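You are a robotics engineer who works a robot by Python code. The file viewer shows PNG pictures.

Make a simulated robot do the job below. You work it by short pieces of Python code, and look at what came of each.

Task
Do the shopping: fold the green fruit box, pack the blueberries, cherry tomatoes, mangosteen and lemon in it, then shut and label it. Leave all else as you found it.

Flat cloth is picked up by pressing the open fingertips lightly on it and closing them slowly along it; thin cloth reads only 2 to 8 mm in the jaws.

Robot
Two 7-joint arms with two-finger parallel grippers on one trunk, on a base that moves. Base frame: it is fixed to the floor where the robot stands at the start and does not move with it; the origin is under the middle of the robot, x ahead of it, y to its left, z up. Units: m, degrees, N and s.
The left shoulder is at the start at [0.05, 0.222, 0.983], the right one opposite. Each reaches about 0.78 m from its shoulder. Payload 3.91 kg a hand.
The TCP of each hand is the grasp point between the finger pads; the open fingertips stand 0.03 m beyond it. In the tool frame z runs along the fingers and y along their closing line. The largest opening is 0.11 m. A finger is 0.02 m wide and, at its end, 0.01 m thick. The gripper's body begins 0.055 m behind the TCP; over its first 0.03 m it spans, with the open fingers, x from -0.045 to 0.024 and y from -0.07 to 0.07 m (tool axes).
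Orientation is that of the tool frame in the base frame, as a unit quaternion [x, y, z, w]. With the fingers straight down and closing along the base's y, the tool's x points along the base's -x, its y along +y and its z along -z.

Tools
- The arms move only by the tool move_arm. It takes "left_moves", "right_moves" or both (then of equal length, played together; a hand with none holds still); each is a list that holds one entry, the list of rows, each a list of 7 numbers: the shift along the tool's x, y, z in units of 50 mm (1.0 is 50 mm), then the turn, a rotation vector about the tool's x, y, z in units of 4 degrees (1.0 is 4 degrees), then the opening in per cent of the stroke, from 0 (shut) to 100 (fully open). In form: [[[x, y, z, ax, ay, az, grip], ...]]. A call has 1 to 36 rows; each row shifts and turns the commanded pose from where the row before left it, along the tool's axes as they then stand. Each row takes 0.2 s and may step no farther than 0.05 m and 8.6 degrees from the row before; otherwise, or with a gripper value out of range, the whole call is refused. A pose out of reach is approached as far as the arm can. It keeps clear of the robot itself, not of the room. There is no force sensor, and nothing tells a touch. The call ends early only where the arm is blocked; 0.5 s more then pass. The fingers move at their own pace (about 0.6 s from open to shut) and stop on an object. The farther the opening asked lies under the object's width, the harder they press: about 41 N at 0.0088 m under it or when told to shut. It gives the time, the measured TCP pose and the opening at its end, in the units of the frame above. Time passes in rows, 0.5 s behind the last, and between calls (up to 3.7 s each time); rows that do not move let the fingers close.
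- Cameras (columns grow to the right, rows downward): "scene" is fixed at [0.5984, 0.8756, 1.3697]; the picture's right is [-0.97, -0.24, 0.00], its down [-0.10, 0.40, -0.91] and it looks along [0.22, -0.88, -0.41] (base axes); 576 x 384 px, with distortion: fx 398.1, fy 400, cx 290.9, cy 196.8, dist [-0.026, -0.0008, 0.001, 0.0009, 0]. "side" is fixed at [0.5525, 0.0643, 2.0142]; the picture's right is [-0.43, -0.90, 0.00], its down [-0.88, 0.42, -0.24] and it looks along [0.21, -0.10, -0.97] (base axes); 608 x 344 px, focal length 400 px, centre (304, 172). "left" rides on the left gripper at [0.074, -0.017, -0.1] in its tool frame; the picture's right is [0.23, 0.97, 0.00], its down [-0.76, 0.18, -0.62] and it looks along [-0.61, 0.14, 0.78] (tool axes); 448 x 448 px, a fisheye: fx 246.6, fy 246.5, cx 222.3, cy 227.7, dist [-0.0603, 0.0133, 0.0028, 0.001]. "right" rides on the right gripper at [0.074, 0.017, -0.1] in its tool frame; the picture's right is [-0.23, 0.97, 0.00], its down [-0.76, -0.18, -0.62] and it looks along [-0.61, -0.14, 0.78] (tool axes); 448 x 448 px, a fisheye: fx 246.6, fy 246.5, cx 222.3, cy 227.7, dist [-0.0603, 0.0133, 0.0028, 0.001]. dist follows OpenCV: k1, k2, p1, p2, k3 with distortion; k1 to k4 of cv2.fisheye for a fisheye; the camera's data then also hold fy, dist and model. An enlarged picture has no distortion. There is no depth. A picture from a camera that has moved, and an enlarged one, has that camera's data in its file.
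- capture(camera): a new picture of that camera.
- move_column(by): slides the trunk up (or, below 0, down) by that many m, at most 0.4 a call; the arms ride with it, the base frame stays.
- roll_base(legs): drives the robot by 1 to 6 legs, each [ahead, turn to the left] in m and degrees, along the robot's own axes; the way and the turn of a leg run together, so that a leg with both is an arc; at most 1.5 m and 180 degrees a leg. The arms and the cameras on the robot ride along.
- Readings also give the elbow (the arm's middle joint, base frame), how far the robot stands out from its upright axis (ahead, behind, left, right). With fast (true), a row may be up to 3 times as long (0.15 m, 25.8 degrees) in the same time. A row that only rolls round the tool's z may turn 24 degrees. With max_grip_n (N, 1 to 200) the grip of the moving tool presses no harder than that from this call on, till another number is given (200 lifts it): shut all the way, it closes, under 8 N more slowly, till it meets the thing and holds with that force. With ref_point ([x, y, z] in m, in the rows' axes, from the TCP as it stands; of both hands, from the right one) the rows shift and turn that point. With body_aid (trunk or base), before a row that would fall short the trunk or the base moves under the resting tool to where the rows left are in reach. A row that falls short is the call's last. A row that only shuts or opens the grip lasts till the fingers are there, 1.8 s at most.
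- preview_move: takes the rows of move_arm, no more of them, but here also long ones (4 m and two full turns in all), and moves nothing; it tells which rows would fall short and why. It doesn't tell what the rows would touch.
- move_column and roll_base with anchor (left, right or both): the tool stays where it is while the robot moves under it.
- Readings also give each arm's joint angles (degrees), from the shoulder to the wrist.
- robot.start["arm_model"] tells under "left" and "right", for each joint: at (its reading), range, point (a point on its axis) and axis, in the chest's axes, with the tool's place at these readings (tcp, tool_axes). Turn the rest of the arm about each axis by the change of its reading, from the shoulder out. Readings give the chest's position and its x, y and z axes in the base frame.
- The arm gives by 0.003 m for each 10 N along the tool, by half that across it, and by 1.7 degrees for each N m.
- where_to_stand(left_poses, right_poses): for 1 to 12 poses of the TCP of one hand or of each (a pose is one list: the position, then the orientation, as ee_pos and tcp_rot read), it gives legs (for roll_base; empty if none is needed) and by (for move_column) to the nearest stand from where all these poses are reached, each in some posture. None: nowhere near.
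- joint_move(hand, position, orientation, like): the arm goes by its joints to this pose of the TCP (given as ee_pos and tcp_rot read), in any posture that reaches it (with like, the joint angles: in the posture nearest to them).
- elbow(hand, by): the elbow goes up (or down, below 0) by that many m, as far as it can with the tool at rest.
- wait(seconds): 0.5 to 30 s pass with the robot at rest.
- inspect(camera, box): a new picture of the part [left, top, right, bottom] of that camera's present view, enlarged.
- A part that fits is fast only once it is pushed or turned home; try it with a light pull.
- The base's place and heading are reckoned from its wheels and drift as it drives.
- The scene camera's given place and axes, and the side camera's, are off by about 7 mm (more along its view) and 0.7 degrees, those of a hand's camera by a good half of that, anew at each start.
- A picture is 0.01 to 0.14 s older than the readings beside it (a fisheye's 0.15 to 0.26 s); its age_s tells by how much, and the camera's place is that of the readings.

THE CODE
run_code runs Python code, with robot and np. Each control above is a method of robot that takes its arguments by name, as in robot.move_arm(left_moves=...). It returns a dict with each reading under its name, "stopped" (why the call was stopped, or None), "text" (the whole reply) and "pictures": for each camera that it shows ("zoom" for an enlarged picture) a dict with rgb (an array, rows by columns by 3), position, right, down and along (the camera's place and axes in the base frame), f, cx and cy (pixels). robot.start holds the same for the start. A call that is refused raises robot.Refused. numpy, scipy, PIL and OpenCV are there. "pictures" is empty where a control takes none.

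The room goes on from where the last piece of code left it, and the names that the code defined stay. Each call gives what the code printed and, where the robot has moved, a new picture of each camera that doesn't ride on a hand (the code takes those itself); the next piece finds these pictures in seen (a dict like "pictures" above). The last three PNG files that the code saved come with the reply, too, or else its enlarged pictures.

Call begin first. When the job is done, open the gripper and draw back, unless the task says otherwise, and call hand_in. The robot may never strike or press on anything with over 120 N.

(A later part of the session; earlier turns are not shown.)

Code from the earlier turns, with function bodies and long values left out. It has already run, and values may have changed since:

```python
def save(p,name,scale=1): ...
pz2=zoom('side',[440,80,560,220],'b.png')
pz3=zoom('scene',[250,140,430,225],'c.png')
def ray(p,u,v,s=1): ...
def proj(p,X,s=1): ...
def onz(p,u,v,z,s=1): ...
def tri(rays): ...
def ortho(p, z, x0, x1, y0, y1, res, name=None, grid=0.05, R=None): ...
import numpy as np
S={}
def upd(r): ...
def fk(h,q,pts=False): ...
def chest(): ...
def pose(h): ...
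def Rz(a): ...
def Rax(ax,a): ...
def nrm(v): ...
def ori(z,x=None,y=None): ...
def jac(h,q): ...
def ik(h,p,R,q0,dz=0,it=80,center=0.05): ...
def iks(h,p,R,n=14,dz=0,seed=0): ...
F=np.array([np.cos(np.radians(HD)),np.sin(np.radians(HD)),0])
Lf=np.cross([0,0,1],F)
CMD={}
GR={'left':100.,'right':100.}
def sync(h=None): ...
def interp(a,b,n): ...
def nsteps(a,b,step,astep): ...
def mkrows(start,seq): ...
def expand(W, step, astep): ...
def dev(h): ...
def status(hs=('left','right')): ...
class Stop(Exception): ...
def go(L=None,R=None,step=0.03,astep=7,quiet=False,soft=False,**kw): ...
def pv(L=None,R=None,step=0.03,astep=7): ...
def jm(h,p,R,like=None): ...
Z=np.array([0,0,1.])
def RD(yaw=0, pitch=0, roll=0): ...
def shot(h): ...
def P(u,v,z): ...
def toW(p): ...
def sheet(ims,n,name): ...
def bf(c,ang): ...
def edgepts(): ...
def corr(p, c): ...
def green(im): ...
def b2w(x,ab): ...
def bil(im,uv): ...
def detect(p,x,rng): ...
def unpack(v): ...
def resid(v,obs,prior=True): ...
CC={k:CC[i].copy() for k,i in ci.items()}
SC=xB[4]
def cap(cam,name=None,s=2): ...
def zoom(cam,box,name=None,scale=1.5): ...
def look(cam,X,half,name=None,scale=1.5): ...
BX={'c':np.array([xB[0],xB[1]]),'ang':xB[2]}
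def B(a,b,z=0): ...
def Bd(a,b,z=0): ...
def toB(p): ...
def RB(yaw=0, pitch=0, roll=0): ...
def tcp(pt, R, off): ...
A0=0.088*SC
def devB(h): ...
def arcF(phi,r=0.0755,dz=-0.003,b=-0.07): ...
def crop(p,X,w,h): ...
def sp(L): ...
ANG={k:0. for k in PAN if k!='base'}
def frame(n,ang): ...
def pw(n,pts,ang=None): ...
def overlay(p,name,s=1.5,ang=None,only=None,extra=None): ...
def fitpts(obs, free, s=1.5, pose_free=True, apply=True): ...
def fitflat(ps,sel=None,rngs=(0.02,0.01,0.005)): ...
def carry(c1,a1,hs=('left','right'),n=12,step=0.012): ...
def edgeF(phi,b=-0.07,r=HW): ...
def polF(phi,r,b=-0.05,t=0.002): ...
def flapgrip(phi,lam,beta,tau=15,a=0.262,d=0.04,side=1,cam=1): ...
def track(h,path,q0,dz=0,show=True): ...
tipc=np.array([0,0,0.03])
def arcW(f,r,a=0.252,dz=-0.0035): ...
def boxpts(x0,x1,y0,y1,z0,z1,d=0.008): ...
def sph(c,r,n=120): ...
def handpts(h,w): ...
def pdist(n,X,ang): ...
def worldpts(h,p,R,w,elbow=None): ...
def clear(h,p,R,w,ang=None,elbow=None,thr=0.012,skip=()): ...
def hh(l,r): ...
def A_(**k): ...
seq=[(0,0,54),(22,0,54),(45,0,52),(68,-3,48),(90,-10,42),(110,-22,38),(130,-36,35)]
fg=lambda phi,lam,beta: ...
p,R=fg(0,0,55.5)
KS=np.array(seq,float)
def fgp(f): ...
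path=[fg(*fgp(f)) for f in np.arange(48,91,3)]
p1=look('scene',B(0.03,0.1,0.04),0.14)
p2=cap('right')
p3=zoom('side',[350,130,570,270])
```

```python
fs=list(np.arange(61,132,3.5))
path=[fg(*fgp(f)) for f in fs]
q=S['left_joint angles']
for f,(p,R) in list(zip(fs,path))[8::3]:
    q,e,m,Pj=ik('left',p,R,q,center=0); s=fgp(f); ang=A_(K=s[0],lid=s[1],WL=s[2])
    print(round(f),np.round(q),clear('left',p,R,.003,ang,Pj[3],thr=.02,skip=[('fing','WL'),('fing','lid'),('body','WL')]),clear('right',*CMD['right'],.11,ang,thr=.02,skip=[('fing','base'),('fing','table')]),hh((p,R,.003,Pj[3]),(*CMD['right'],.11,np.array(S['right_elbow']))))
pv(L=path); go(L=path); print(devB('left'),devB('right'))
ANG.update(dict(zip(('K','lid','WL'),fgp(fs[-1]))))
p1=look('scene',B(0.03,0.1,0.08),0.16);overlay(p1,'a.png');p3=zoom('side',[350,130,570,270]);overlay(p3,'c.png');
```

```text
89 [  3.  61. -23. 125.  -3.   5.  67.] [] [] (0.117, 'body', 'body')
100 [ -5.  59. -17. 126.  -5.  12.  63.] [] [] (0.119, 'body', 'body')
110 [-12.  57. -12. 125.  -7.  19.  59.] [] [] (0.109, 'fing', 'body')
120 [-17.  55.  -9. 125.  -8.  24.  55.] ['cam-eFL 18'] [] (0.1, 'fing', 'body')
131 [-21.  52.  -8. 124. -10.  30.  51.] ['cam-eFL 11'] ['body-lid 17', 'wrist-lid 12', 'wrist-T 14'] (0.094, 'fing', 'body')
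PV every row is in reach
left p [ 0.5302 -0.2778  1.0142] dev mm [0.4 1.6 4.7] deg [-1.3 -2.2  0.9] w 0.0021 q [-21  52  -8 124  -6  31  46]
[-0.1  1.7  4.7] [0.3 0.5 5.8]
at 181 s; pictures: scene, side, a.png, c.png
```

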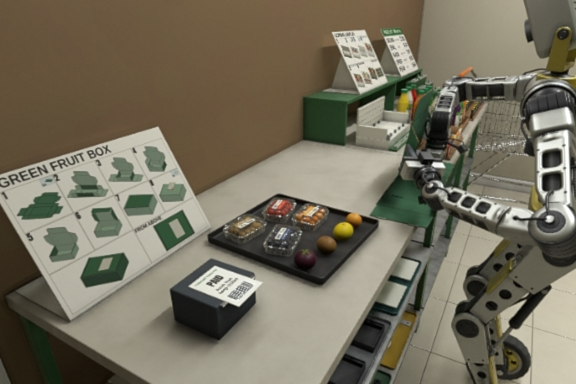

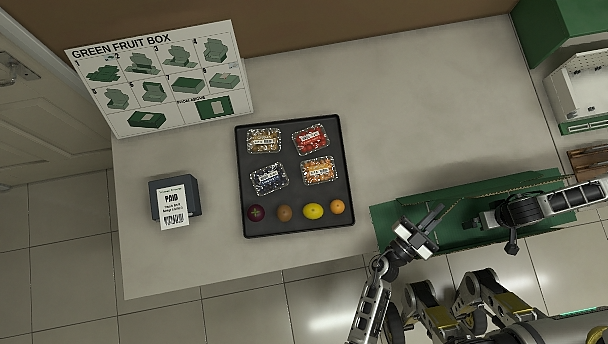

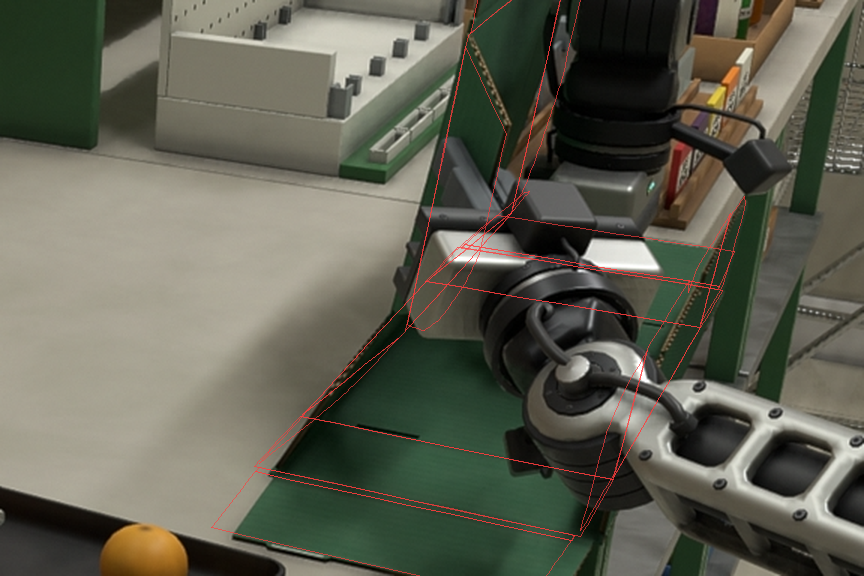

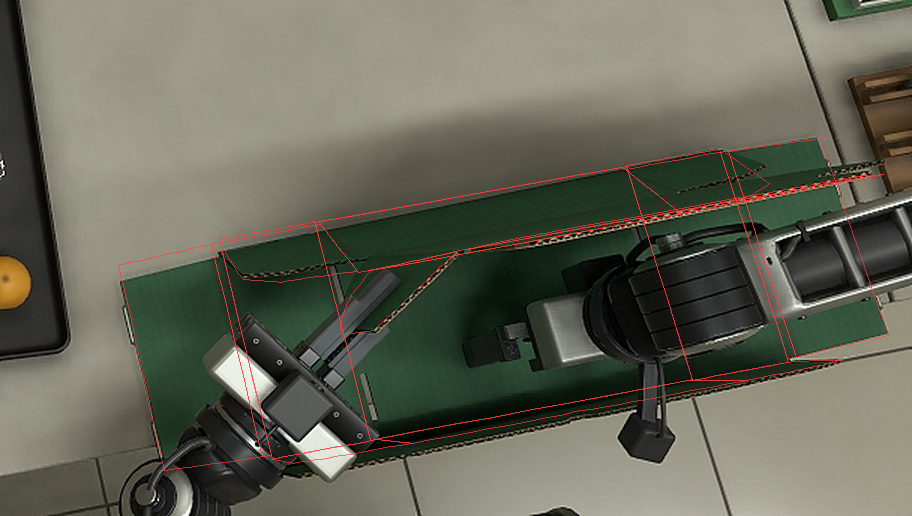

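```python
BXold=(BX['c'].copy(),BX['ang'])
fitpts([(p1,'IL',(.082,.295),(234,536)),(p3,'IL',(.082,.295),(122,281)),(p3,'IR',(-.082,-.295),(886,333)),(p3,'IR',(.082,-.295),(820,137)),(p3,'eKL',(.149,.212),(241,275)),(p3,'eKR',(.149,-.212),(765,167)),(p1,'K',(.1675,.128),(394,316)),(p1,'lid',(.34,.12),(470,28))],['K','lid'])
p,R=CMD['right']; tp=p+R@tipc; R2=Rax(Bd(0,1),-12)@R
go(R=[(tcp(tp+Z*0.000,R2,tipc),R2)],astep=3); print(devB('right'))
p,R=CMD['left']
go(L=[(p+Bd(-0.015,0,-0.008),R)],step=0.004); print(devB('left'),devB('right'))
p1=look('scene',B(0.03,0.1,0.08),0.16);overlay(p1,'a.png');p3=zoom('side',[350,130,570,270]);overlay(p3,'c.png');
```

```text
res [-2.4 -1.  -3.2 -0.1  2.3 -1.1 -3.9 -0.5  1.4  3.1  3.   1.8 -1.4  2.9  2.  -8.3]
centre [0.3619 0.0151 0.853 ] ang rel 1.37 {'K': np.float64(118.9), 'lid': np.float64(-21.5)}
right p [ 0.4422 -0.4459  0.8854] dev mm [-0.7  0.5  9.1] deg [-0.2 -0.2  0.7] w 0.1102 q [  83   17 -105  120   64  -82  107]
[-0.7  0.3  9.1]
left p [ 0.516  -0.2725  1.0055] dev mm [0.7 3.3 4. ] deg [-1.5 -2.3  0.9] w 0.0022 q [-25  51  -6 125  -6  33  44]
[-0.1  3.4  4. ] [-0.7  0.3  9.1]
at 183 s; pictures: scene, side, a.png, c.png
```

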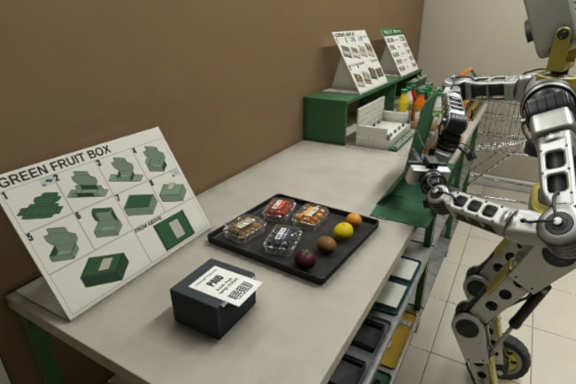

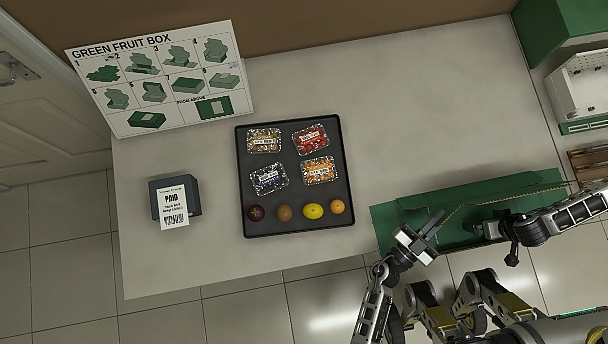

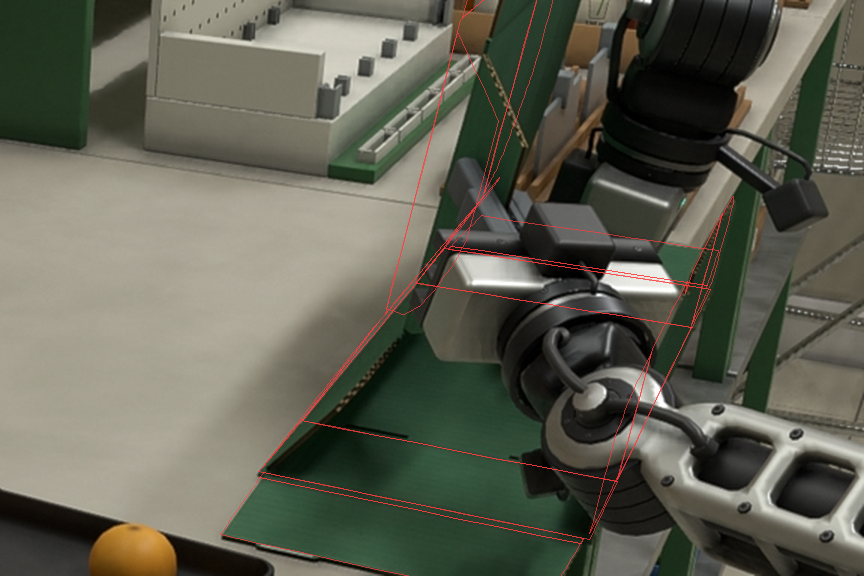

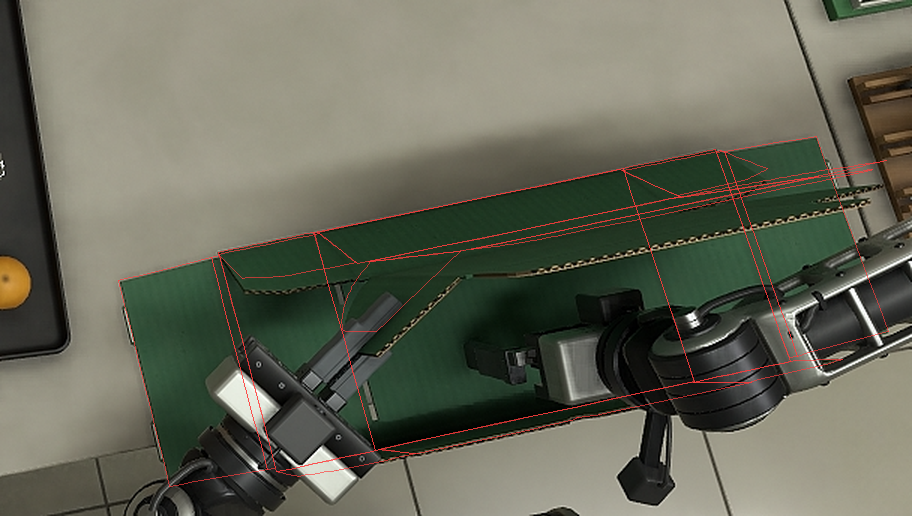

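```python
fitpts([(p3,'eKL',(.149,.212),(244,290)),(p1,'K',(.1675,.128),(404,334))],['K'],pose_free=False)
p,R=CMD['left']
go(L=[(p+Bd(-0.004,0,-0.003),R)],step=0.004)
robot.wait(seconds=1)
BXnew=(BX['c'].copy(),BX['ang'])
path=[fg(f,l,b) for f,l,b in((128,-30,36),(118,-22,40),(108,-15,44),(98,-9,48),(88,-4,52))]
go(L=path,step=0.012); print(devB('left'))
go(L=[(None,None,20),(None,None,20)],quiet=True)
p,R=CMD['left']; go(L=[(p-R[:,2]*0.075,R)],step=0.02)
ANG.update(K=88,lid=-4,WL=52)
p1=look('scene',B(0.03,0.1,0.12),0.2);overlay(p1,'a.png');p3=zoom('side',[350,130,570,270]);overlay(p3,'c.png');
```

```text
res [-0.5  1.1 -2.9  2.1]
centre [0.3619 0.0151 0.853 ] ang rel 1.37 {'K': np.float64(129.4)}
left p [ 0.5127 -0.2716  1.0037] dev mm [1.3 3.3 5.2] deg [-1.5 -2.4  1. ] w 0.0022 q [-26  51  -6 125  -7  33  44]
left p [ 0.5784 -0.3014  1.0349] dev mm [-2.2 -0.7  0. ] deg [0.3 0.3 0.1] w 0.0018 q [-11  50 -13 133  -2  -5  49]
[-1.9 -1.2  0. ]
left p [ 0.5325 -0.2419  1.0253] dev mm [-1.6  0.7 -0.1] deg [-0.2  0.1  0.2] w 0.0223 q [-39  50   9 138  -1   9  49]
at 190 s; pictures: scene, side, a.png, c.png
```

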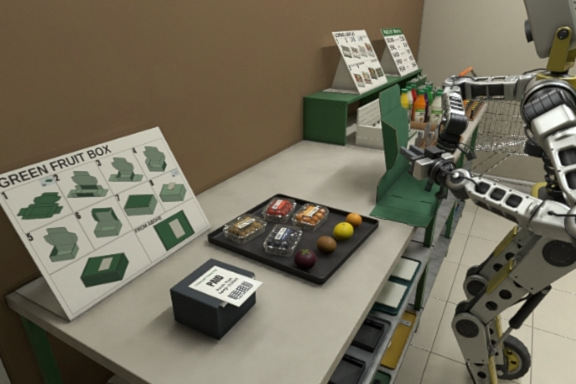

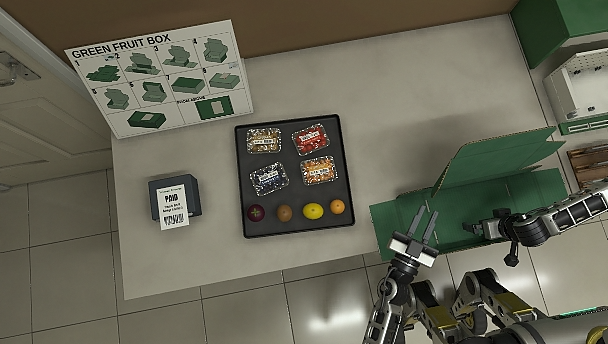

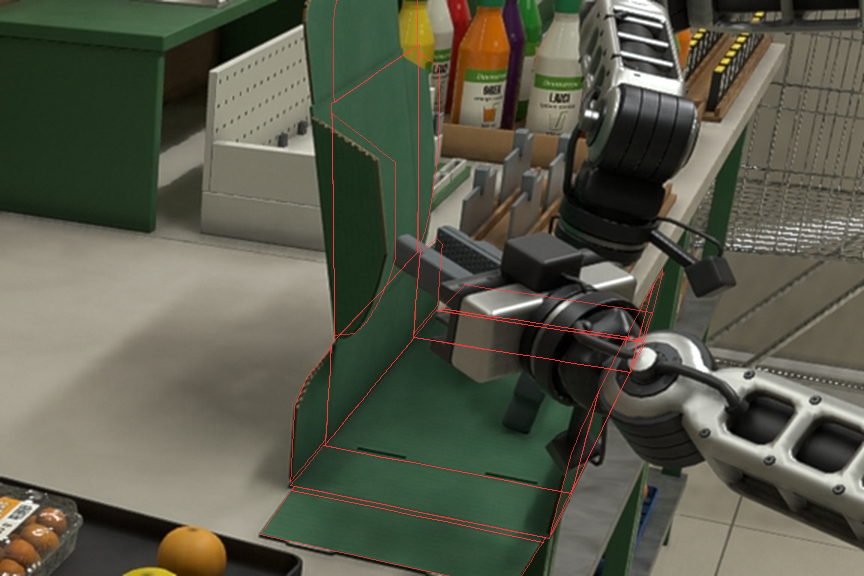

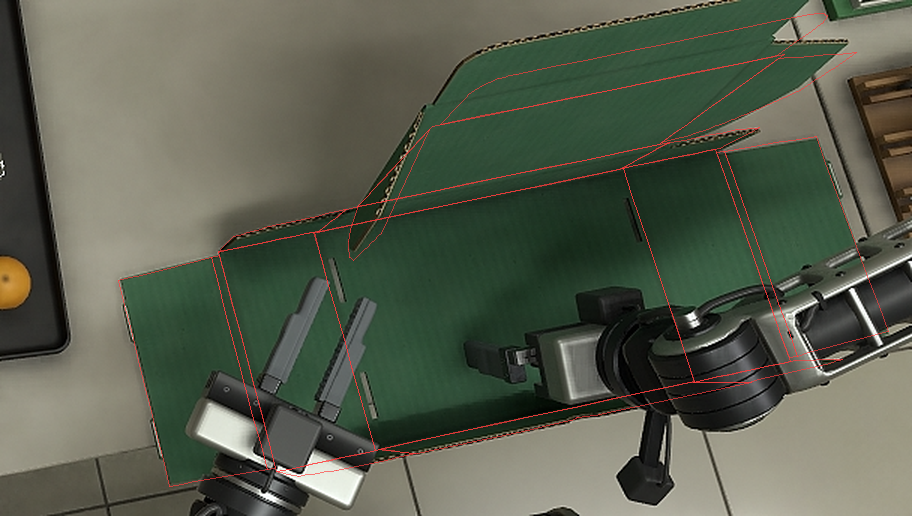

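```python
fitpts([(p1,'lid',(.34,.12),(312,106)),(p3,'lid',(.34,.12),(424,106)),(p3,'WL',(.309,.1895),(348,244)),(p3,'WR',(.309,-.1895),(847,42)),(p1,'WL',(.309,.1895),(378,157)),(p1,'K',(.1675,.128),(333,339))],['K','lid','WL'],pose_free=False)
ANG['F']=83
BE=0.128*SC
def earpath(side,end,R,ths,r=0.055,z=0.028,off=0.0135):
    # end=-1 front, +1 back ; fingertip centre path
    out=[]
    for th in ths:
        t=np.radians(th); d=np.array([-end*np.sin(t),side*np.cos(t),0]); n=np.array([end*np.cos(t),side*np.sin(t),0])
        nl=R.T@Bd(*n); sup=0.010*abs(nl[0])+0.009*abs(nl[1])+0.003
        c=np.array([end*A0,side*BE,z])+r*d+sup*n
        out.append((tcp(B(*c),R,tipc),R))
    return out
Re=RB(0,0,-50)
ths=[-12,0,20,45,70,90,110,130]
q=[70,60,-90,110,80,-40,60]
for end,nm in((-1,'eFL'),(1,'eKL')):
    for th,(p,R) in zip(ths,earpath(1,end,Re,ths)):
        q,e,m,Pj=ik('left',p,R,q)
        print(nm,th,np.round(q).astype(int),round(e,4),clear('left',p,R,0,A_(**{nm:max(th,0)}),Pj[3],thr=.012),hh((p,R,0,Pj[3]),(*CMD['right'],.11,np.array(S['right_elbow']))))
```

```text
res [  8.6  -1.5   4.3   9.1  19.4 -27.4   5.3   2.7  -3.4   4.3   1.2   4.8]
centre [0.3619 0.0151 0.853 ] ang rel 1.37 {'K': np.float64(89.4), 'lid': np.float64(-8.6), 'WL': np.float64(44.9)}
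eFL -12 [ 41  93 -79 132 126 -37   3] 0.0 ['fing-eFL 3'] (0.134, 'fing', 'body')
eFL 0 [ 32  92 -69 130 127 -38   3] 0.0 ['fing-eFL -1'] (0.135, 'fing', 'body')
eFL 20 [ 26  89 -60 126 126 -41   5] 0.0 ['fing-eFL -1'] (0.133, 'fing', 'fing')
eFL 45 [ 21  84 -50 123 122 -45  11] 0.0 ['fing-eFL -1'] (0.123, 'fing', 'fing')
eFL 70 [ 17  76 -41 121 113 -50  20] 0.0 ['fing-eFL -1'] (0.104, 'fing', 'fing')
eFL 90 [ 17  69 -38 121 106 -54  27] 0.0 ['fing-eFL -1'] (0.083, 'fing', 'fing')
eFL 110 [ 17  65 -37 122 101 -55  31] 0.0 ['fing-eFL 1'] (0.067, 'fing', 'fing')
eFL 130 [ 17  63 -39 124  97 -55  35] 0.0 ['fing-eFL 2'] (0.05, 'fing', 'fing')
eKL -12 [ 36  49 -37  85 105 -77  16] 0.0 ['fing-eKL 10'] (0.178, 'fing', 'fing')
eKL 0 [ 34  51 -35  88 105 -77  16] 0.0 ['fing-eKL -1'] (0.173, 'fing', 'fing')
eKL 20 [ 30  53 -33  92 106 -75  17] 0.0 ['fing-eKL -1'] (0.163, 'fing', 'fing')
eKL 45 [ 25  56 -31  99 106 -72  20] 0.0 ['fing-eKL -1'] (0.144, 'fing', 'fing')
eKL 70 [ 22  57 -32 105 104 -69  23] 0.0 ['fing-eKL -1'] (0.118, 'fing', 'fing')
eKL 90 [ 23  56 -34 108 102 -67  27] 0.0 ['fing-eKL -1', 'body-WL 1'] (0.096, 'fing', 'fing')
eKL 110 [ 24  54 -36 109 100 -66  30] 0.0 ['fing-eKL -0', 'body-WL -1'] (0.082, 'fing', 'fing')
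eKL 130 [ 27  52 -38 109  97 -65  32] 0.0 ['fing-eKL -0', 'body-WL -1'] (0.072, 'fing', 'fing')
at 190 s; pictures: none, as the robot has not moved
```

```python
def earpath2(side,end,ths,roll=50,az=lambda th:0,r=0.055,z=0.028):
    out=[]
    for th in ths:
        R=Rz(side*az(th))@RB(0,0,-side*roll); out+=earpath(side,end,R,[th],r,z)
    return out
azK=lambda th: np.interp(th,[0,30,90,130],[0,0,30,40])
for th,(p,R) in zip(ths,earpath2(1,1,ths,az=azK)):
    q,e,m,Pj=ik('left',p,R,q)
    print(th,np.round(q).astype(int),round(e,4),clear('left',p,R,0,A_(eKL=max(th,0),eFL=88),Pj[3],thr=.015),hh((p,R,0,Pj[3]),(*CMD['right'],.11,np.array(S['right_elbow']))))
go(R=[(CMD['right'][0]+Z*0.002,)],quiet=True)
st=earpath(1,-1,Re,[-18])[0]
Lp=[(CMD['left'][0]+Bd(-0.02,0.05,0.03),None,0),(st[0]+Bd(0,0.01,0.10),Re),st]
pv(L=Lp); go(L=Lp)
overlay(look('scene',B(-0.05,0.15,0.05),0.14),'a.png');
```

```text
-12 [ 36  48 -36  85 104 -78  16] 0.0 ['fing-eKL 10'] (0.178, 'fing', 'fing')
0 [ 34  50 -35  88 105 -77  16] 0.0 ['fing-eKL -1'] (0.173, 'fing', 'fing')
20 [ 30  53 -33  92 106 -75  17] 0.0 ['fing-eKL -1'] (0.163, 'fing', 'fing')
45 [ 20  58 -28 104 103 -65  26] 0.0 ['fing-eKL -1'] (0.143, 'fing', 'fing')
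70 [ 10  64 -27 118  94 -49  45] 0.0 ['fing-eKL -1'] (0.119, 'fing', 'fing')
90 [  9  67 -32 126  74 -39  69] 0.0 ['fing-eKL -1'] (0.098, 'fing', 'fing')
110 [  9  62 -33 130  59 -42  85] 0.0 ['fing-eFL 12', 'fing-eKL -0', 'body-WL 13'] (0.081, 'fing', 'fing')
130 [  8  52 -31 131  47 -51  93] 0.0 ['fing-eFL 4', 'fing-eKL -0', 'body-eFL 6'] (0.059, 'cam', 'body')
PV left hand would fall short: row 6, 7, 8, 9, 14, 15, 16, 17 (row 6: joint 1, 4 at its end (1 is at the shoulder); short by 0.006 m and 3.0 degrees; another posture of the arm reaches the last pose; with body_aid the robot looks for a place from which the rows are in reach)
left p [ 0.5091 -0.1911  1.0433] dev mm [ 90.5  20.7 143. ] deg [-15.3 -74.3  12.9] w 0.0 q [-67  53  45 144 -36  16 110]
at 192 s; pictures: scene, side, a.png
```

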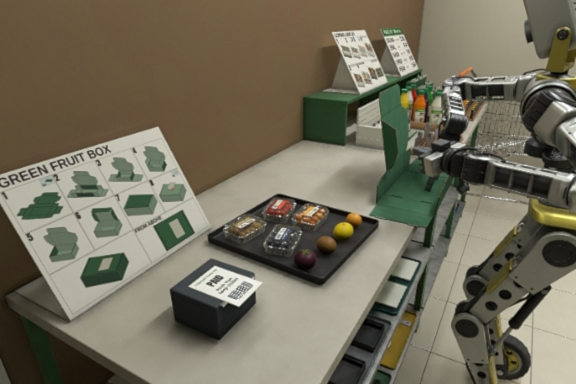

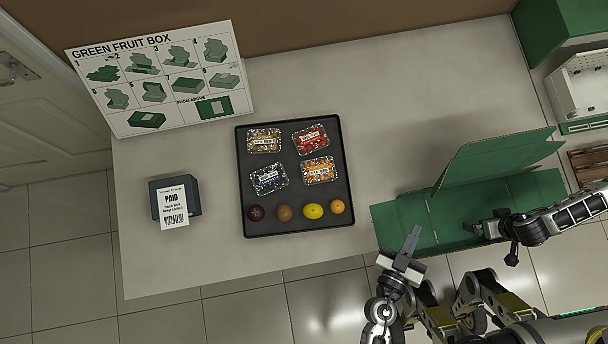

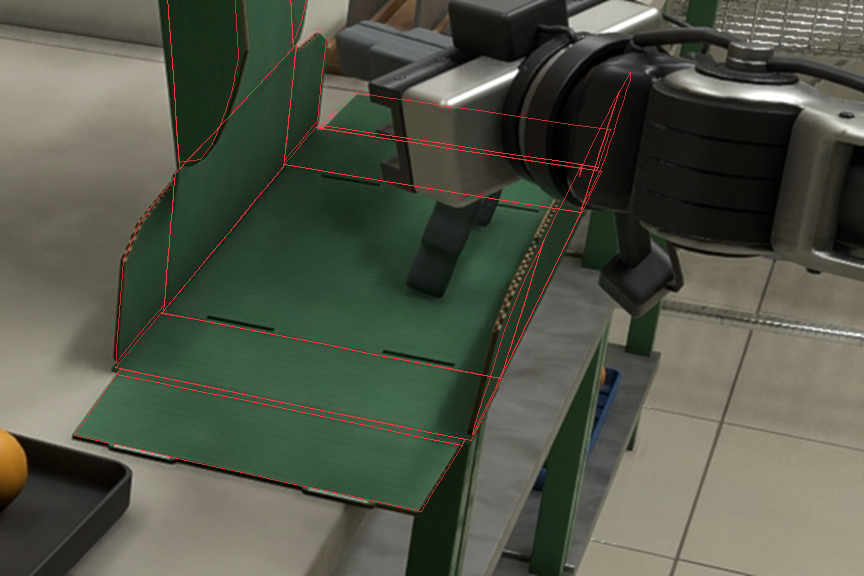

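```python
print(S['last']['text'][:300])
lib6=r'''
def go(L=None,R=None,step=0.03,astep=7,quiet=False,soft=False,check=True,**kw):
    W={}
    if L is not None: W['left']=L
    if R is not None: W['right']=R
    seq=expand(W,step,astep); N=len(next(iter(seq.values())))
    nch=int(np.ceil(N/36)); ch=int(np.ceil(N/nch))
    for i in range(0,N,ch):
        args={h+'_moves':[mkrows(CMD[h],seq[h][i:i+ch])] for h in W}
        if check:
            t=robot.preview_move(**args)['text']
            if 'every row is in reach' not in t: print('PV',t); raise Stop('preview')
        r=upd(robot.move_arm(**args,**kw)); S['last']=r
        for h in W:
            e=seq[h][min(i+ch,N)-1]; CMD[h]=(e[0],e[1]); GR[h]=e[2]
        big=any(np.linalg.norm(dev(h)[0])>20 for h in W)
        if r['stopped'] or 'short' in r['text'] or big:
            print('STOPPED:',r['stopped'],[l for l in r['text'].split('\n') if 'short' in l or 'block' in l]); status(list(W))
            for h in W: sync(h)
            if soft: return False
            raise Stop(r['stopped'])
    if not quiet: status(list(W))
    return True
'''
exec(lib6); sync('left')
p,R=CMD['left']
go(L=[(p+F*0.03+Lf*0.08+Z*0.03,Rz(-35)@R)])
tgt=P(0.36,0.27,1.02)
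r=jm('left',tgt,Re,like=[45,80,-70,115,115,-50,5]); print(toW(S['left_elbow']))
```

```text
time: 192.3
left_ee_pos: [0.5091, -0.1911, 1.0433]
left_tcp_rot: [0.251, 0.695, -0.379, 0.558]
left_gripper_width: 0.0
left_joint angles: [-66.9, 52.8, 44.7, 144.0, -36.1, 15.5, 109.9]
left_elbow: [0.1646, 0.1283, 1.0883]
left hand out of reach, approached as far as the arm can: row 6 (row 6: joint 
left p [ 0.5603 -0.12    1.0745] dev mm [1.2 1.9 1.2] deg [-0.1 -0.2  0.1] w 0.0 q [-37  70  37 105 -22  72 108]
left p [ 0.5506 -0.1856  1.0203] dev mm [ 0.2 -0.9  0.3] deg [-0.1 -0.3 -0.3] w 0.0 q [ 39  86 -43 112 133 -68  15]
[0.0878 0.5203 1.1539]
at 198 s; pictures: scene, side
```

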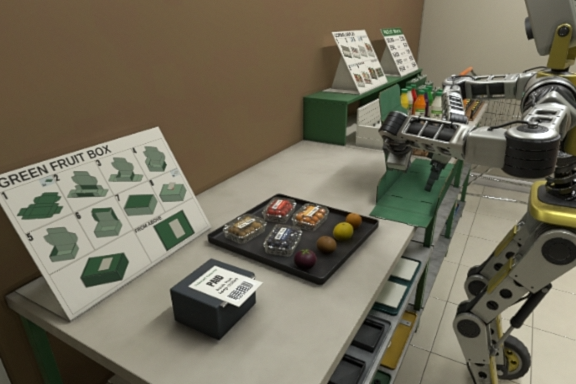

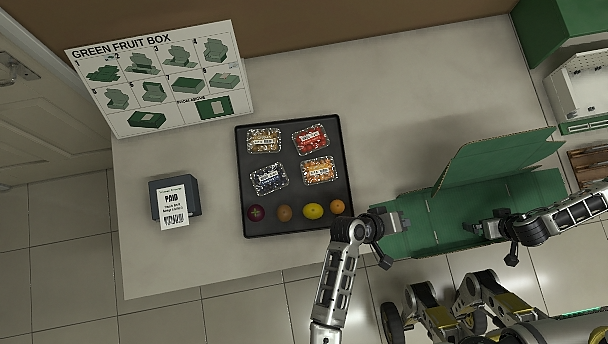

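```python
st=earpath2(1,1,[-14],az=azK)[0]
go(L=[(st[0]+Bd(0.0,0.08,0.09),st[1]),(st[0]+Bd(0,0.045,0.04),),st],quiet=True)
ths2=list(range(0,131,10))
go(L=earpath2(1,1,ths2,az=azK)); print(devB('left'),devB('right'))
ANG['eKL']=130
p3=zoom('side',[370,160,480,250]);overlay(p3,'a.png')
go(L=earpath2(1,1,[115,100,85,70,60],az=azK))
ANG['eKL']=88
p4=zoom('side',[370,160,480,250]);overlay(p4,'b.png');p1=look('scene',B(0.03,0.13,0.05),0.1);overlay(p1,'c.png');
```

```text
left p [ 0.5352 -0.3252  0.9005] dev mm [-0.6  0.1  0.2] deg [-0.1  0.  -0.2] w 0.0 q [ 22  62 -51 131  42 -40 105]
[-0.6 -0.1  0.2] [-0.9 -0.2  7.2]
left p [ 0.569  -0.259   0.9001] dev mm [ 0.  -0.7 -0.2] deg [-0.1 -0.  -0. ] w 0.0 q [ 32  71 -53 112 109 -43  32]
at 205 s; pictures: scene, side, a.png, b.png, c.png
```

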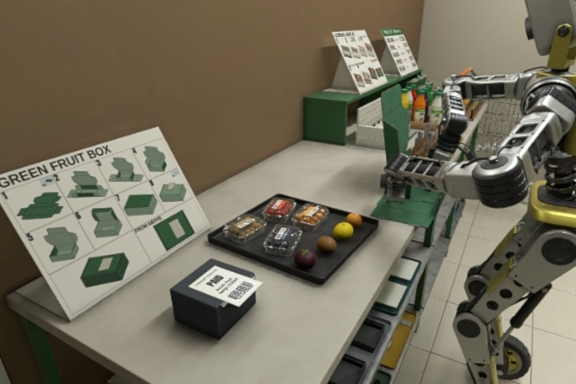

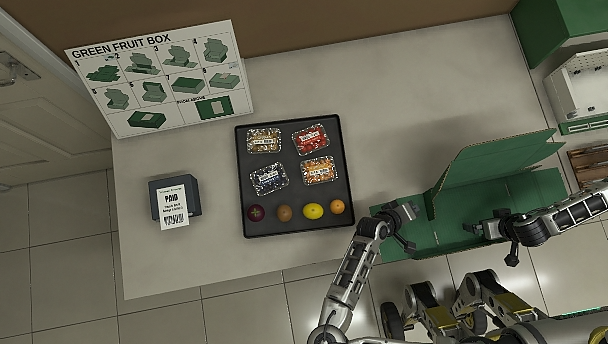

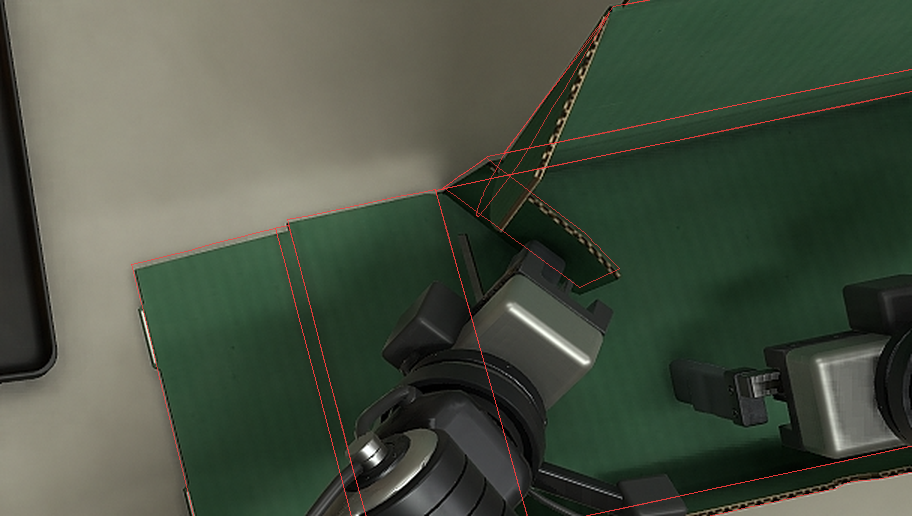

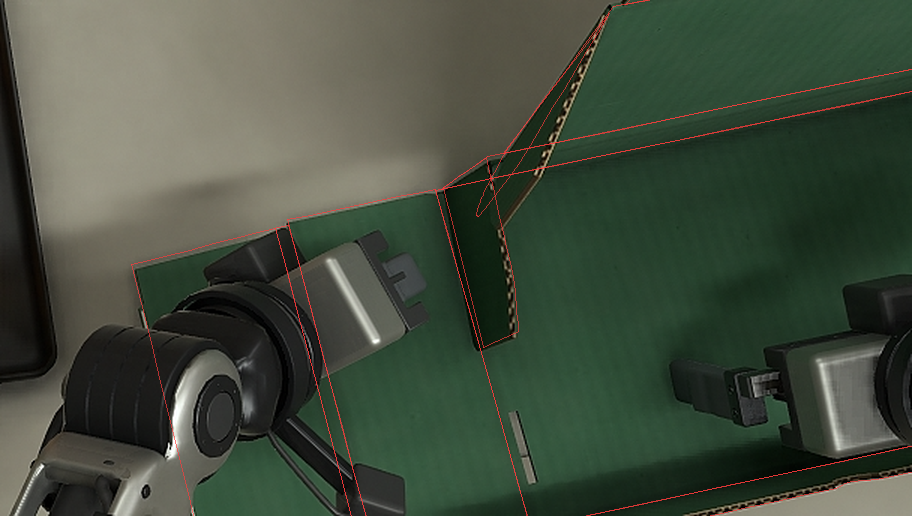

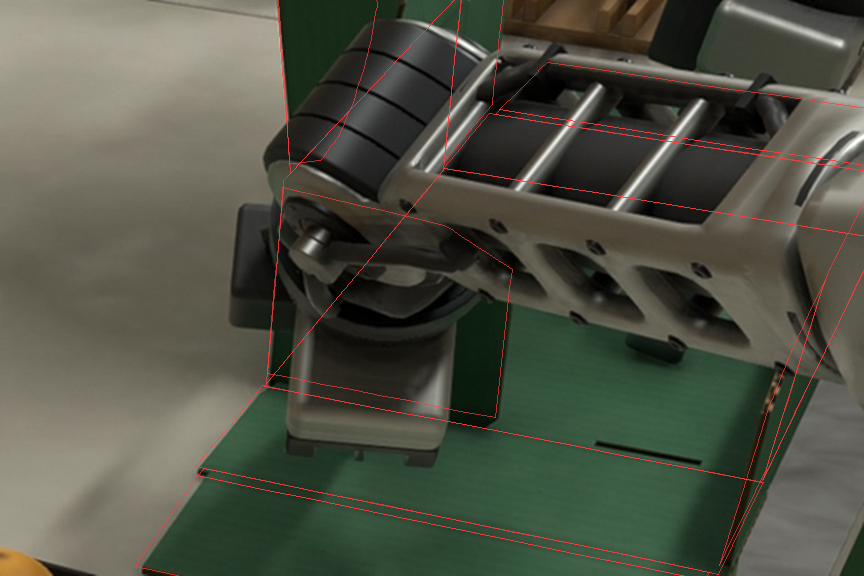

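```python
ANG.update(eKL=86,WL=57)
st=earpath2(1,-1,[-20],r=0.05)[0]
p,R=CMD['left']
go(L=[(p+Bd(0,0.06,0.04),R),(st[0]+Bd(0.04,0.07,0.05),st[1]),(st[0]+Bd(0,0.06,0.04),),st],quiet=True)
go(L=earpath2(1,-1,ths2+[132])); print(devB('left'),devB('right'))
ANG['eFL']=130
p3=zoom('side',[370,180,480,270]);overlay(p3,'a.png')
go(L=earpath2(1,-1,[115,100,85,70,60]),quiet=True)
p,R=CMD['left']; go(L=[(p+Bd(0,0.06,0.1),R)])
ANG['eFL']=86
p4=zoom('side',[370,180,480,270]);overlay(p4,'b.png');p1=cap('left');overlay(p1,'c.png');
```

```text
left p [ 0.4795 -0.3026  0.8992] dev mm [ 0.3  0.8 -1.1] deg [-0.1  0.   0.1] w 0.0 q [ 32  68 -57 124 102 -46  34]
[ 0.1  0.9 -1.1] [-0.3 -0.   7.2]
left p [ 0.5001 -0.1796  1.0013] dev mm [-0.4  0.1  1. ] deg [-0.2  0.2  0.2] w 0.0 q [ 30  98 -45 122 140 -57   6]
at 214 s; pictures: scene, side, a.png, b.png, c.png
```

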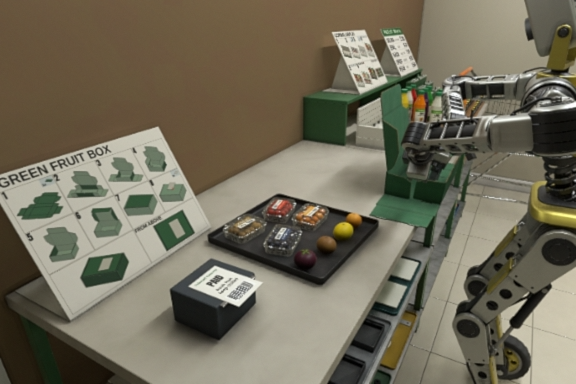

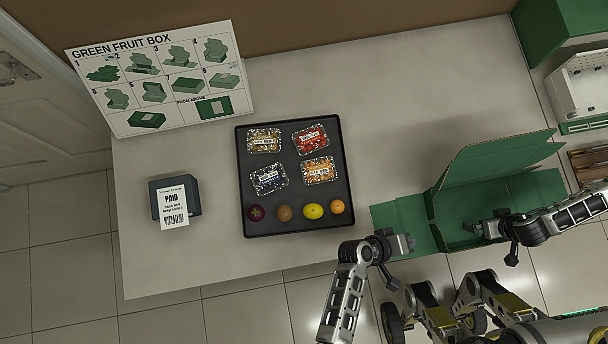

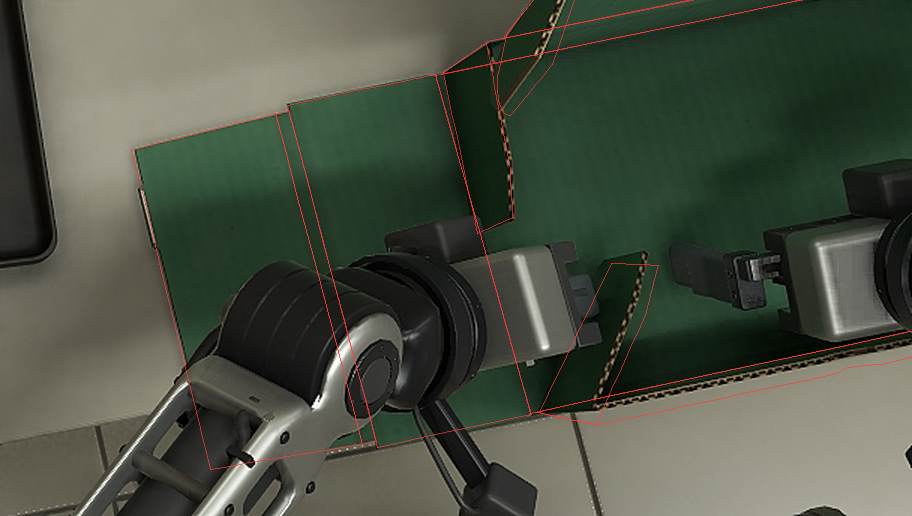

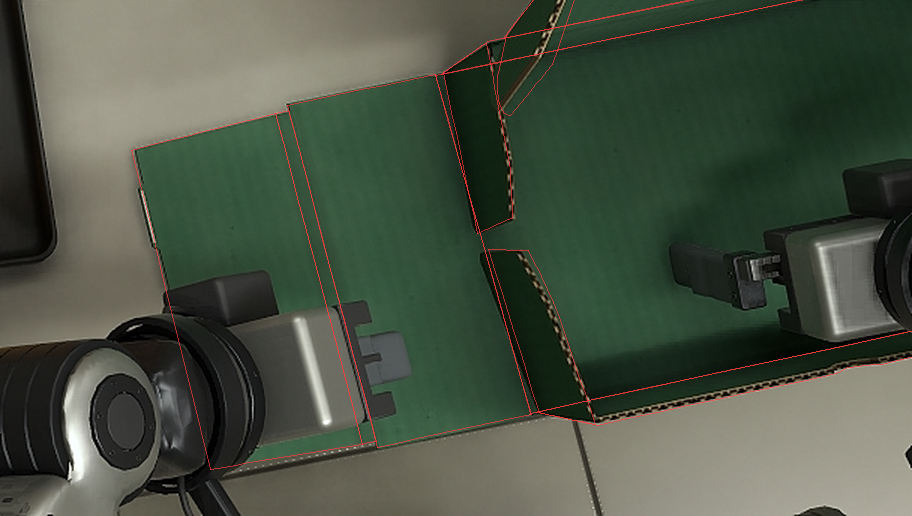

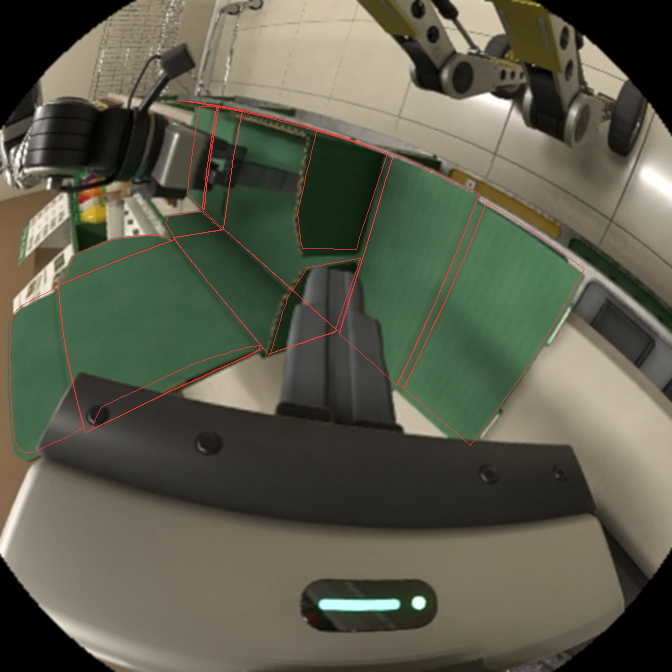

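```python
ANG.update(eFL=84,F=84)
pzc=corr(pz3,CC['scene']); pzs=corr(pz2,CC['side'])
print('rack corners',toW(onz(pzs,1013,351,0.865,2)),toW(onz(pzs,1108,615,0.865,2)))
print('green base',toW(onz(pzs,990,272,0.86,2)))
X,e=tri([ray(pzs,1060,147,2),ray(pzc,877,42,2)]);print('white side top front',toW(X),e)
X,e=tri([ray(pzs,1136,578,2),ray(pzc,1100,100,2)]);
pa=zoom('side',[520,40,608,215],'a.png',1.5); pb=zoom('scene',[345,85,465,165],'b.png',1.5)
q=[35,50,-35,88,105,-77,16]
for end,nm,az in((1,'eKR',azK),(-1,'eFR',lambda t:0)):
  for th,(p,R) in zip(ths,earpath2(-1,end,ths,az=az)):
    q,e,m,Pj=ik('right',p,R,q); W=np.vstack(list(worldpts('right',p,R,0,Pj[3]).values())); Wt=toW(W); k=(Wt[:,1]<-0.31)&(Wt[:,0]>0.3)
    print(nm,th,np.round(q).astype(int),round(e,4),clear('right',p,R,0,A_(**{nm:max(th,0)}),Pj[3],thr=.015),'low over racks',np.round(Wt[k][Wt[k,2].argmin()],3) if k.any() else None)
```

```text
rack corners [ 0.489  -0.3067  0.865 ] [ 0.3248 -0.3078  0.865 ]
green base [ 0.5408 -0.3133  0.86  ]
white side top front [ 0.5889 -0.3154  0.9456] [0.0012, 0.0012]
eKR -12 [ 39  44 -39  83 102 -78  17] 0.0 ['fing-eKR 10'] low over racks [ 0.314 -0.377  0.964]
eKR 0 [ 37  46 -38  86 103 -77  17] 0.0 ['fing-eKR -1'] low over racks [ 0.469 -0.313  0.959]
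eKR 20 [ 34  49 -37  91 104 -75  18] 0.0 ['fing-eKR -1'] low over racks [ 0.451 -0.315  0.959]
eKR 45 [ 25  54 -34 103 101 -66  28] 0.0 ['fing-eKR -1'] low over racks [ 0.407 -0.315  0.965]
eKR 70 [ 17  59 -34 116  89 -51  47] 0.0 ['fing-eKR -1'] low over racks [ 0.323 -0.32   0.977]
eKR 90 [ 15  60 -37 125  71 -43  70] 0.0 ['fing-eKR -1'] low over racks [ 0.302 -0.313  0.981]
eKR 110 [ 13  55 -37 128  56 -46  84] 0.0 ['fing-eKR -0'] low over racks None
eKR 130 [ 12  46 -36 129  45 -53  91] 0.0 ['fing-eKR -0'] low over racks None
eFR -12 [  1  86 -36 131 116 -40  13] 0.0 ['fing-eFR 4'] low over racks [ 0.3   -0.326  1.007]
eFR 0 [  2  84 -35 129 116 -43  13] 0.0 ['fing-eFR -1'] low over racks [ 0.302 -0.311  0.92 ]
eFR 20 [  4  79 -32 126 114 -48  16] 0.0 ['fing-eFR -1'] low over racks [ 0.32  -0.312  0.92 ]
eFR 45 [  7  71 -31 122 108 -55  21] 0.0 ['fing-eFR -1'] low over racks [ 0.312 -0.311  0.959]
eFR 70 [ 13  64 -33 120 103 -59  26] 0.0 ['fing-eFR -1'] low over racks [ 0.331 -0.315  0.978]
eFR 90 [ 17  60 -36 120  99 -60  31] 0.0 ['fing-eFR -1'] low over racks [ 0.321 -0.329  0.981]
eFR 110 [ 19  58 -39 120  96 -59  34] 0.0 ['fing-eFR 1'] low over racks [ 0.322 -0.314  0.98 ]
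eFR 130 [ 21  57 -42 122  93 -58  38] 0.0 ['fing-eFR 2'] low over racks [ 0.315 -0.317  0.989]
at 214 s; pictures: a.png, b.png
```

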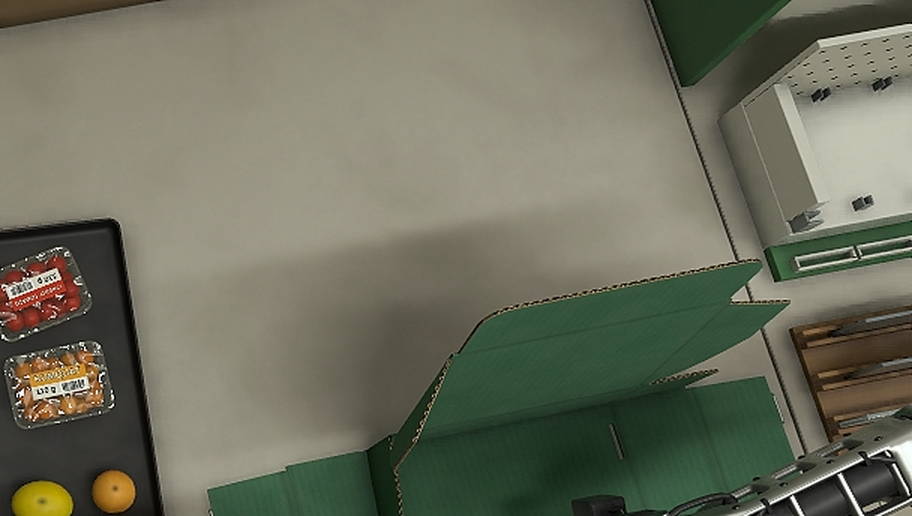

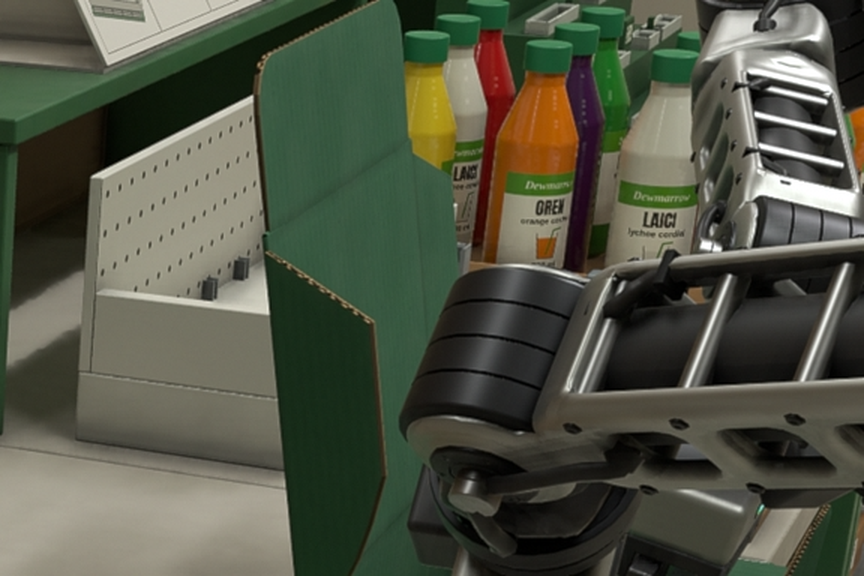

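```python
def onplane(p,u,v,pt,n,s=1):
    o,d=ray(p,u,v,s); return o+d*((pt-o)@n)/(d@n)
for uv in [(1086,58),(1057,100),(1052,165)]: print(toW(onplane(pzc,*uv,P(0.472,0,0),F,2)))
for roll in(40,):
 for end,nm,az in((1,'eKR',azK),(-1,'eFR',lambda t:0)):
  for th,(p,R) in zip(ths,earpath2(-1,end,ths,az=az,roll=roll,r=0.05)):
    q,e,m,Pj=ik('right',p,R,q); W=np.vstack(list(worldpts('right',p,R,0,Pj[3]).values())); Wt=toW(W); k=(Wt[:,1]<-0.305)&(Wt[:,0]>0.3)
    print(nm,th,np.round(q).astype(int),round(e,4),clear('right',p,R,0,A_(**{nm:max(th,0)}),Pj[3],thr=.015),'low over racks',np.round(Wt[k][Wt[k,2].argmin()],3) if k.any() else None)
RhL=RB(0,10); hL=tcp(B(-0.03,0.025,-0.004),RhL,tipc)
print(clear('left',hL,RhL,0.11,thr=.02))
```

```text
[ 0.472  -0.3929  0.932 ]
[ 0.472  -0.3234  0.9205]
[ 0.472  -0.3324  0.8747]
eKR -12 [ 46  45 -47  88  96 -77  26] 0.0 ['fing-eKR 10', 'body-WR 0'] low over racks [ 0.323 -0.368  0.986]
eKR 0 [ 45  48 -48  91  97 -75  26] 0.0 ['fing-eKR -1', 'body-WR 4'] low over racks [ 0.313 -0.376  0.989]
eKR 20 [ 43  51 -48  95  98 -74  27] 0.0 ['fing-eKR -1', 'body-WR 5'] low over racks [ 0.33  -0.366  0.994]
eKR 45 [ 38  56 -47 105  94 -66  39] 0.0 ['fing-eKR -1', 'body-WR 6'] low over racks [ 0.326 -0.353  0.998]
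eKR 70 [ 33  60 -48 117  82 -57  60] 0.0 ['fing-eKR -1'] low over racks [ 0.314 -0.321  1.002]
eKR 90 [ 30  59 -48 125  67 -55  80] 0.0 ['fing-eKR -1'] low over racks [ 0.301 -0.32   1.003]
eKR 110 [ 28  54 -47 127  56 -58  91] 0.0 ['fing-eKR -1'] low over racks [ 0.306 -0.319  1.023]
eKR 130 [ 26  47 -46 128  48 -64  99] 0.0 ['fing-eKR -1'] low over racks None
eFR -12 [ 15  83 -44 137  95 -47  36] 0.0 ['fing-eFR 3'] low over racks [ 0.301 -0.316  1.05 ]
eFR 0 [ 15  81 -43 135  97 -49  35] 0.0 ['fing-eFR -1'] low over racks [ 0.304 -0.306  1.02 ]
eFR 20 [ 17  78 -42 131  97 -53  35] 0.0 ['fing-eFR -1'] low over racks [ 0.305 -0.308  1.002]
eFR 45 [ 20  73 -42 128  96 -57  36] 0.0 ['fing-eFR -1'] low over racks [ 0.308 -0.305  0.999]
eFR 70 [ 25  66 -44 125  93 -61  40] 0.0 ['fing-eFR -1'] low over racks [ 0.301 -0.306  1.006]
eFR 90 [ 29  62 -47 125  90 -62  44] 0.0 ['fing-eFR -1'] low over racks [ 0.32  -0.307  1.007]
eFR 110 [ 31  60 -50 125  87 -62  47] 0.0 ['fing-eFR 0'] low over racks [ 0.3   -0.321  1.004]
eFR 130 [ 33  58 -53 126  84 -62  51] 0.0 ['fing-eFR 2'] low over racks [ 0.301 -0.335  1.016]
['fing-table -3', 'fing-base -1']
at 214 s; pictures: none, as the robot has not moved
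```

```python
p,R=CMD['right']
go(R=[(p+Z*0.02,),(p+Z*0.11,None,0)],quiet=True)
stR=earpath2(-1,1,[-14],az=azK,roll=48)[0]
go(R=[(B(-0.02,-0.22,0.17),RB(0,0,48))])
go(L=[(hL+Z*0.13+Bd(0,0.06),RhL,100),(hL+Z*0.12,),(hL+Z*0.02,)],quiet=True)
go(L=[(hL,)],step=0.01)
way=[(B(0.03,-0.25,0.15),stR[1]),(stR[0]+Bd(0,-0.055,0.085),),(stR[0]+Bd(0,-0.03,0.04),),stR]
for p,R,g in expand({'right':way},0.02,7)['right']:
    c=clear('right',p,R,0,thr=0.008)
    if c: print(np.round(toB(p),3),c)
overlay(cap('right'),'a.png');
```

```text
right p [ 0.4128 -0.6386  1.0231] dev mm [0.2 1.1 0.1] deg [0.  0.1 0.4] w 0.0001 q [ 72  82 -76 121 128 -62  26]
left p [ 0.4571 -0.3985  0.8843] dev mm [ 0.3 -0.3  5.8] deg [-0.1 -0.4 -0. ] w 0.1097 q [ 73  24 -95 122  61 -91 101]
at 222 s; pictures: scene, side, a.png
```

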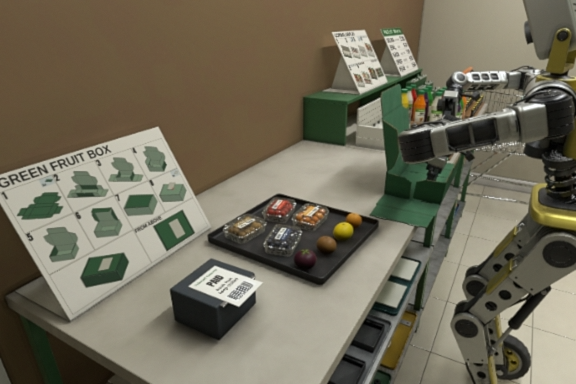

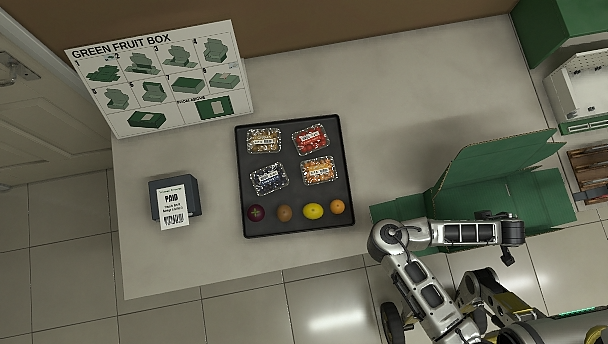

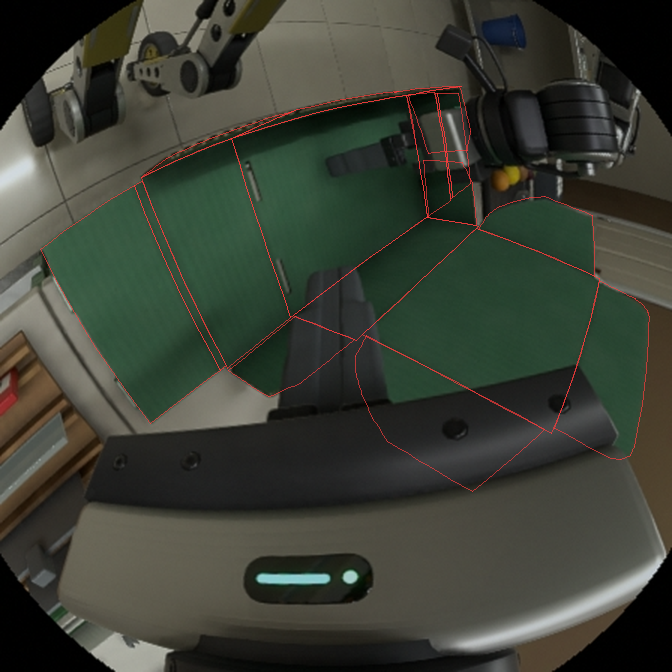

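```python
go(R=way,quiet=True)
go(R=earpath2(-1,1,ths2+[132],az=azK,roll=48)); print(devB('left'),devB('right'))
go(R=earpath2(-1,1,[115,100,85,70,60],az=azK,roll=48),quiet=True)
ANG['eKR']=86
st=earpath2(-1,-1,[-22],r=0.05,roll=40)[0]
p,R=CMD['right']
way=[(p+Bd(0,-0.04,0.06),R),(st[0]+Bd(0.05,-0.04,0.09),st[1]),(st[0]+Bd(0,-0.04,0.08),),st]
bad=[clear('right',p,R,0,thr=0.004) for p,R,g in expand({'right':way},0.02,7)['right']]; print([b for b in bad if b])
if not any(bad):
    go(R=way,quiet=True)
    go(R=earpath2(-1,-1,ths2+[134],roll=40,r=0.052)); print(devB('left'),devB('right'))
    go(R=earpath2(-1,-1,[115,100,85,70,60],roll=40,r=0.052),quiet=True)
    p,R=CMD['right']; go(R=[(p+Bd(0.02,-0.04,0.1),R)])
    ANG['eFR']=86
p4=zoom('side',[470,150,590,250]);overlay(p4,'b.png');p1=cap('right');overlay(p1,'c.png');
```

```text
right p [ 0.4817 -0.5487  0.9022] dev mm [-0.3 -1.9  1.1] deg [-0.2 -0.1  0.3] w 0.0001 q [ 55  61 -83 130  40 -39 120]
[ 0.4 -0.3  5.8] [ 0.1 -1.9  1.1]
[]
right p [ 0.4193 -0.5395  0.9043] dev mm [ 0.8 -1.6  0.3] deg [0.2 0.  0. ] w 0.0001 q [ 63  63 -84 127  92 -48  53]
[ 0.5 -0.4  5.8] [ 1.2 -1.4  0.3]
right p [ 0.4042 -0.6414  1.005 ] dev mm [ 0.6 -0.6  1. ] deg [0.2 0.  0. ] w 0.0001 q [ 70  81 -71 124 119 -66  34]
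at 239 s; pictures: scene, side, b.png, c.png
```

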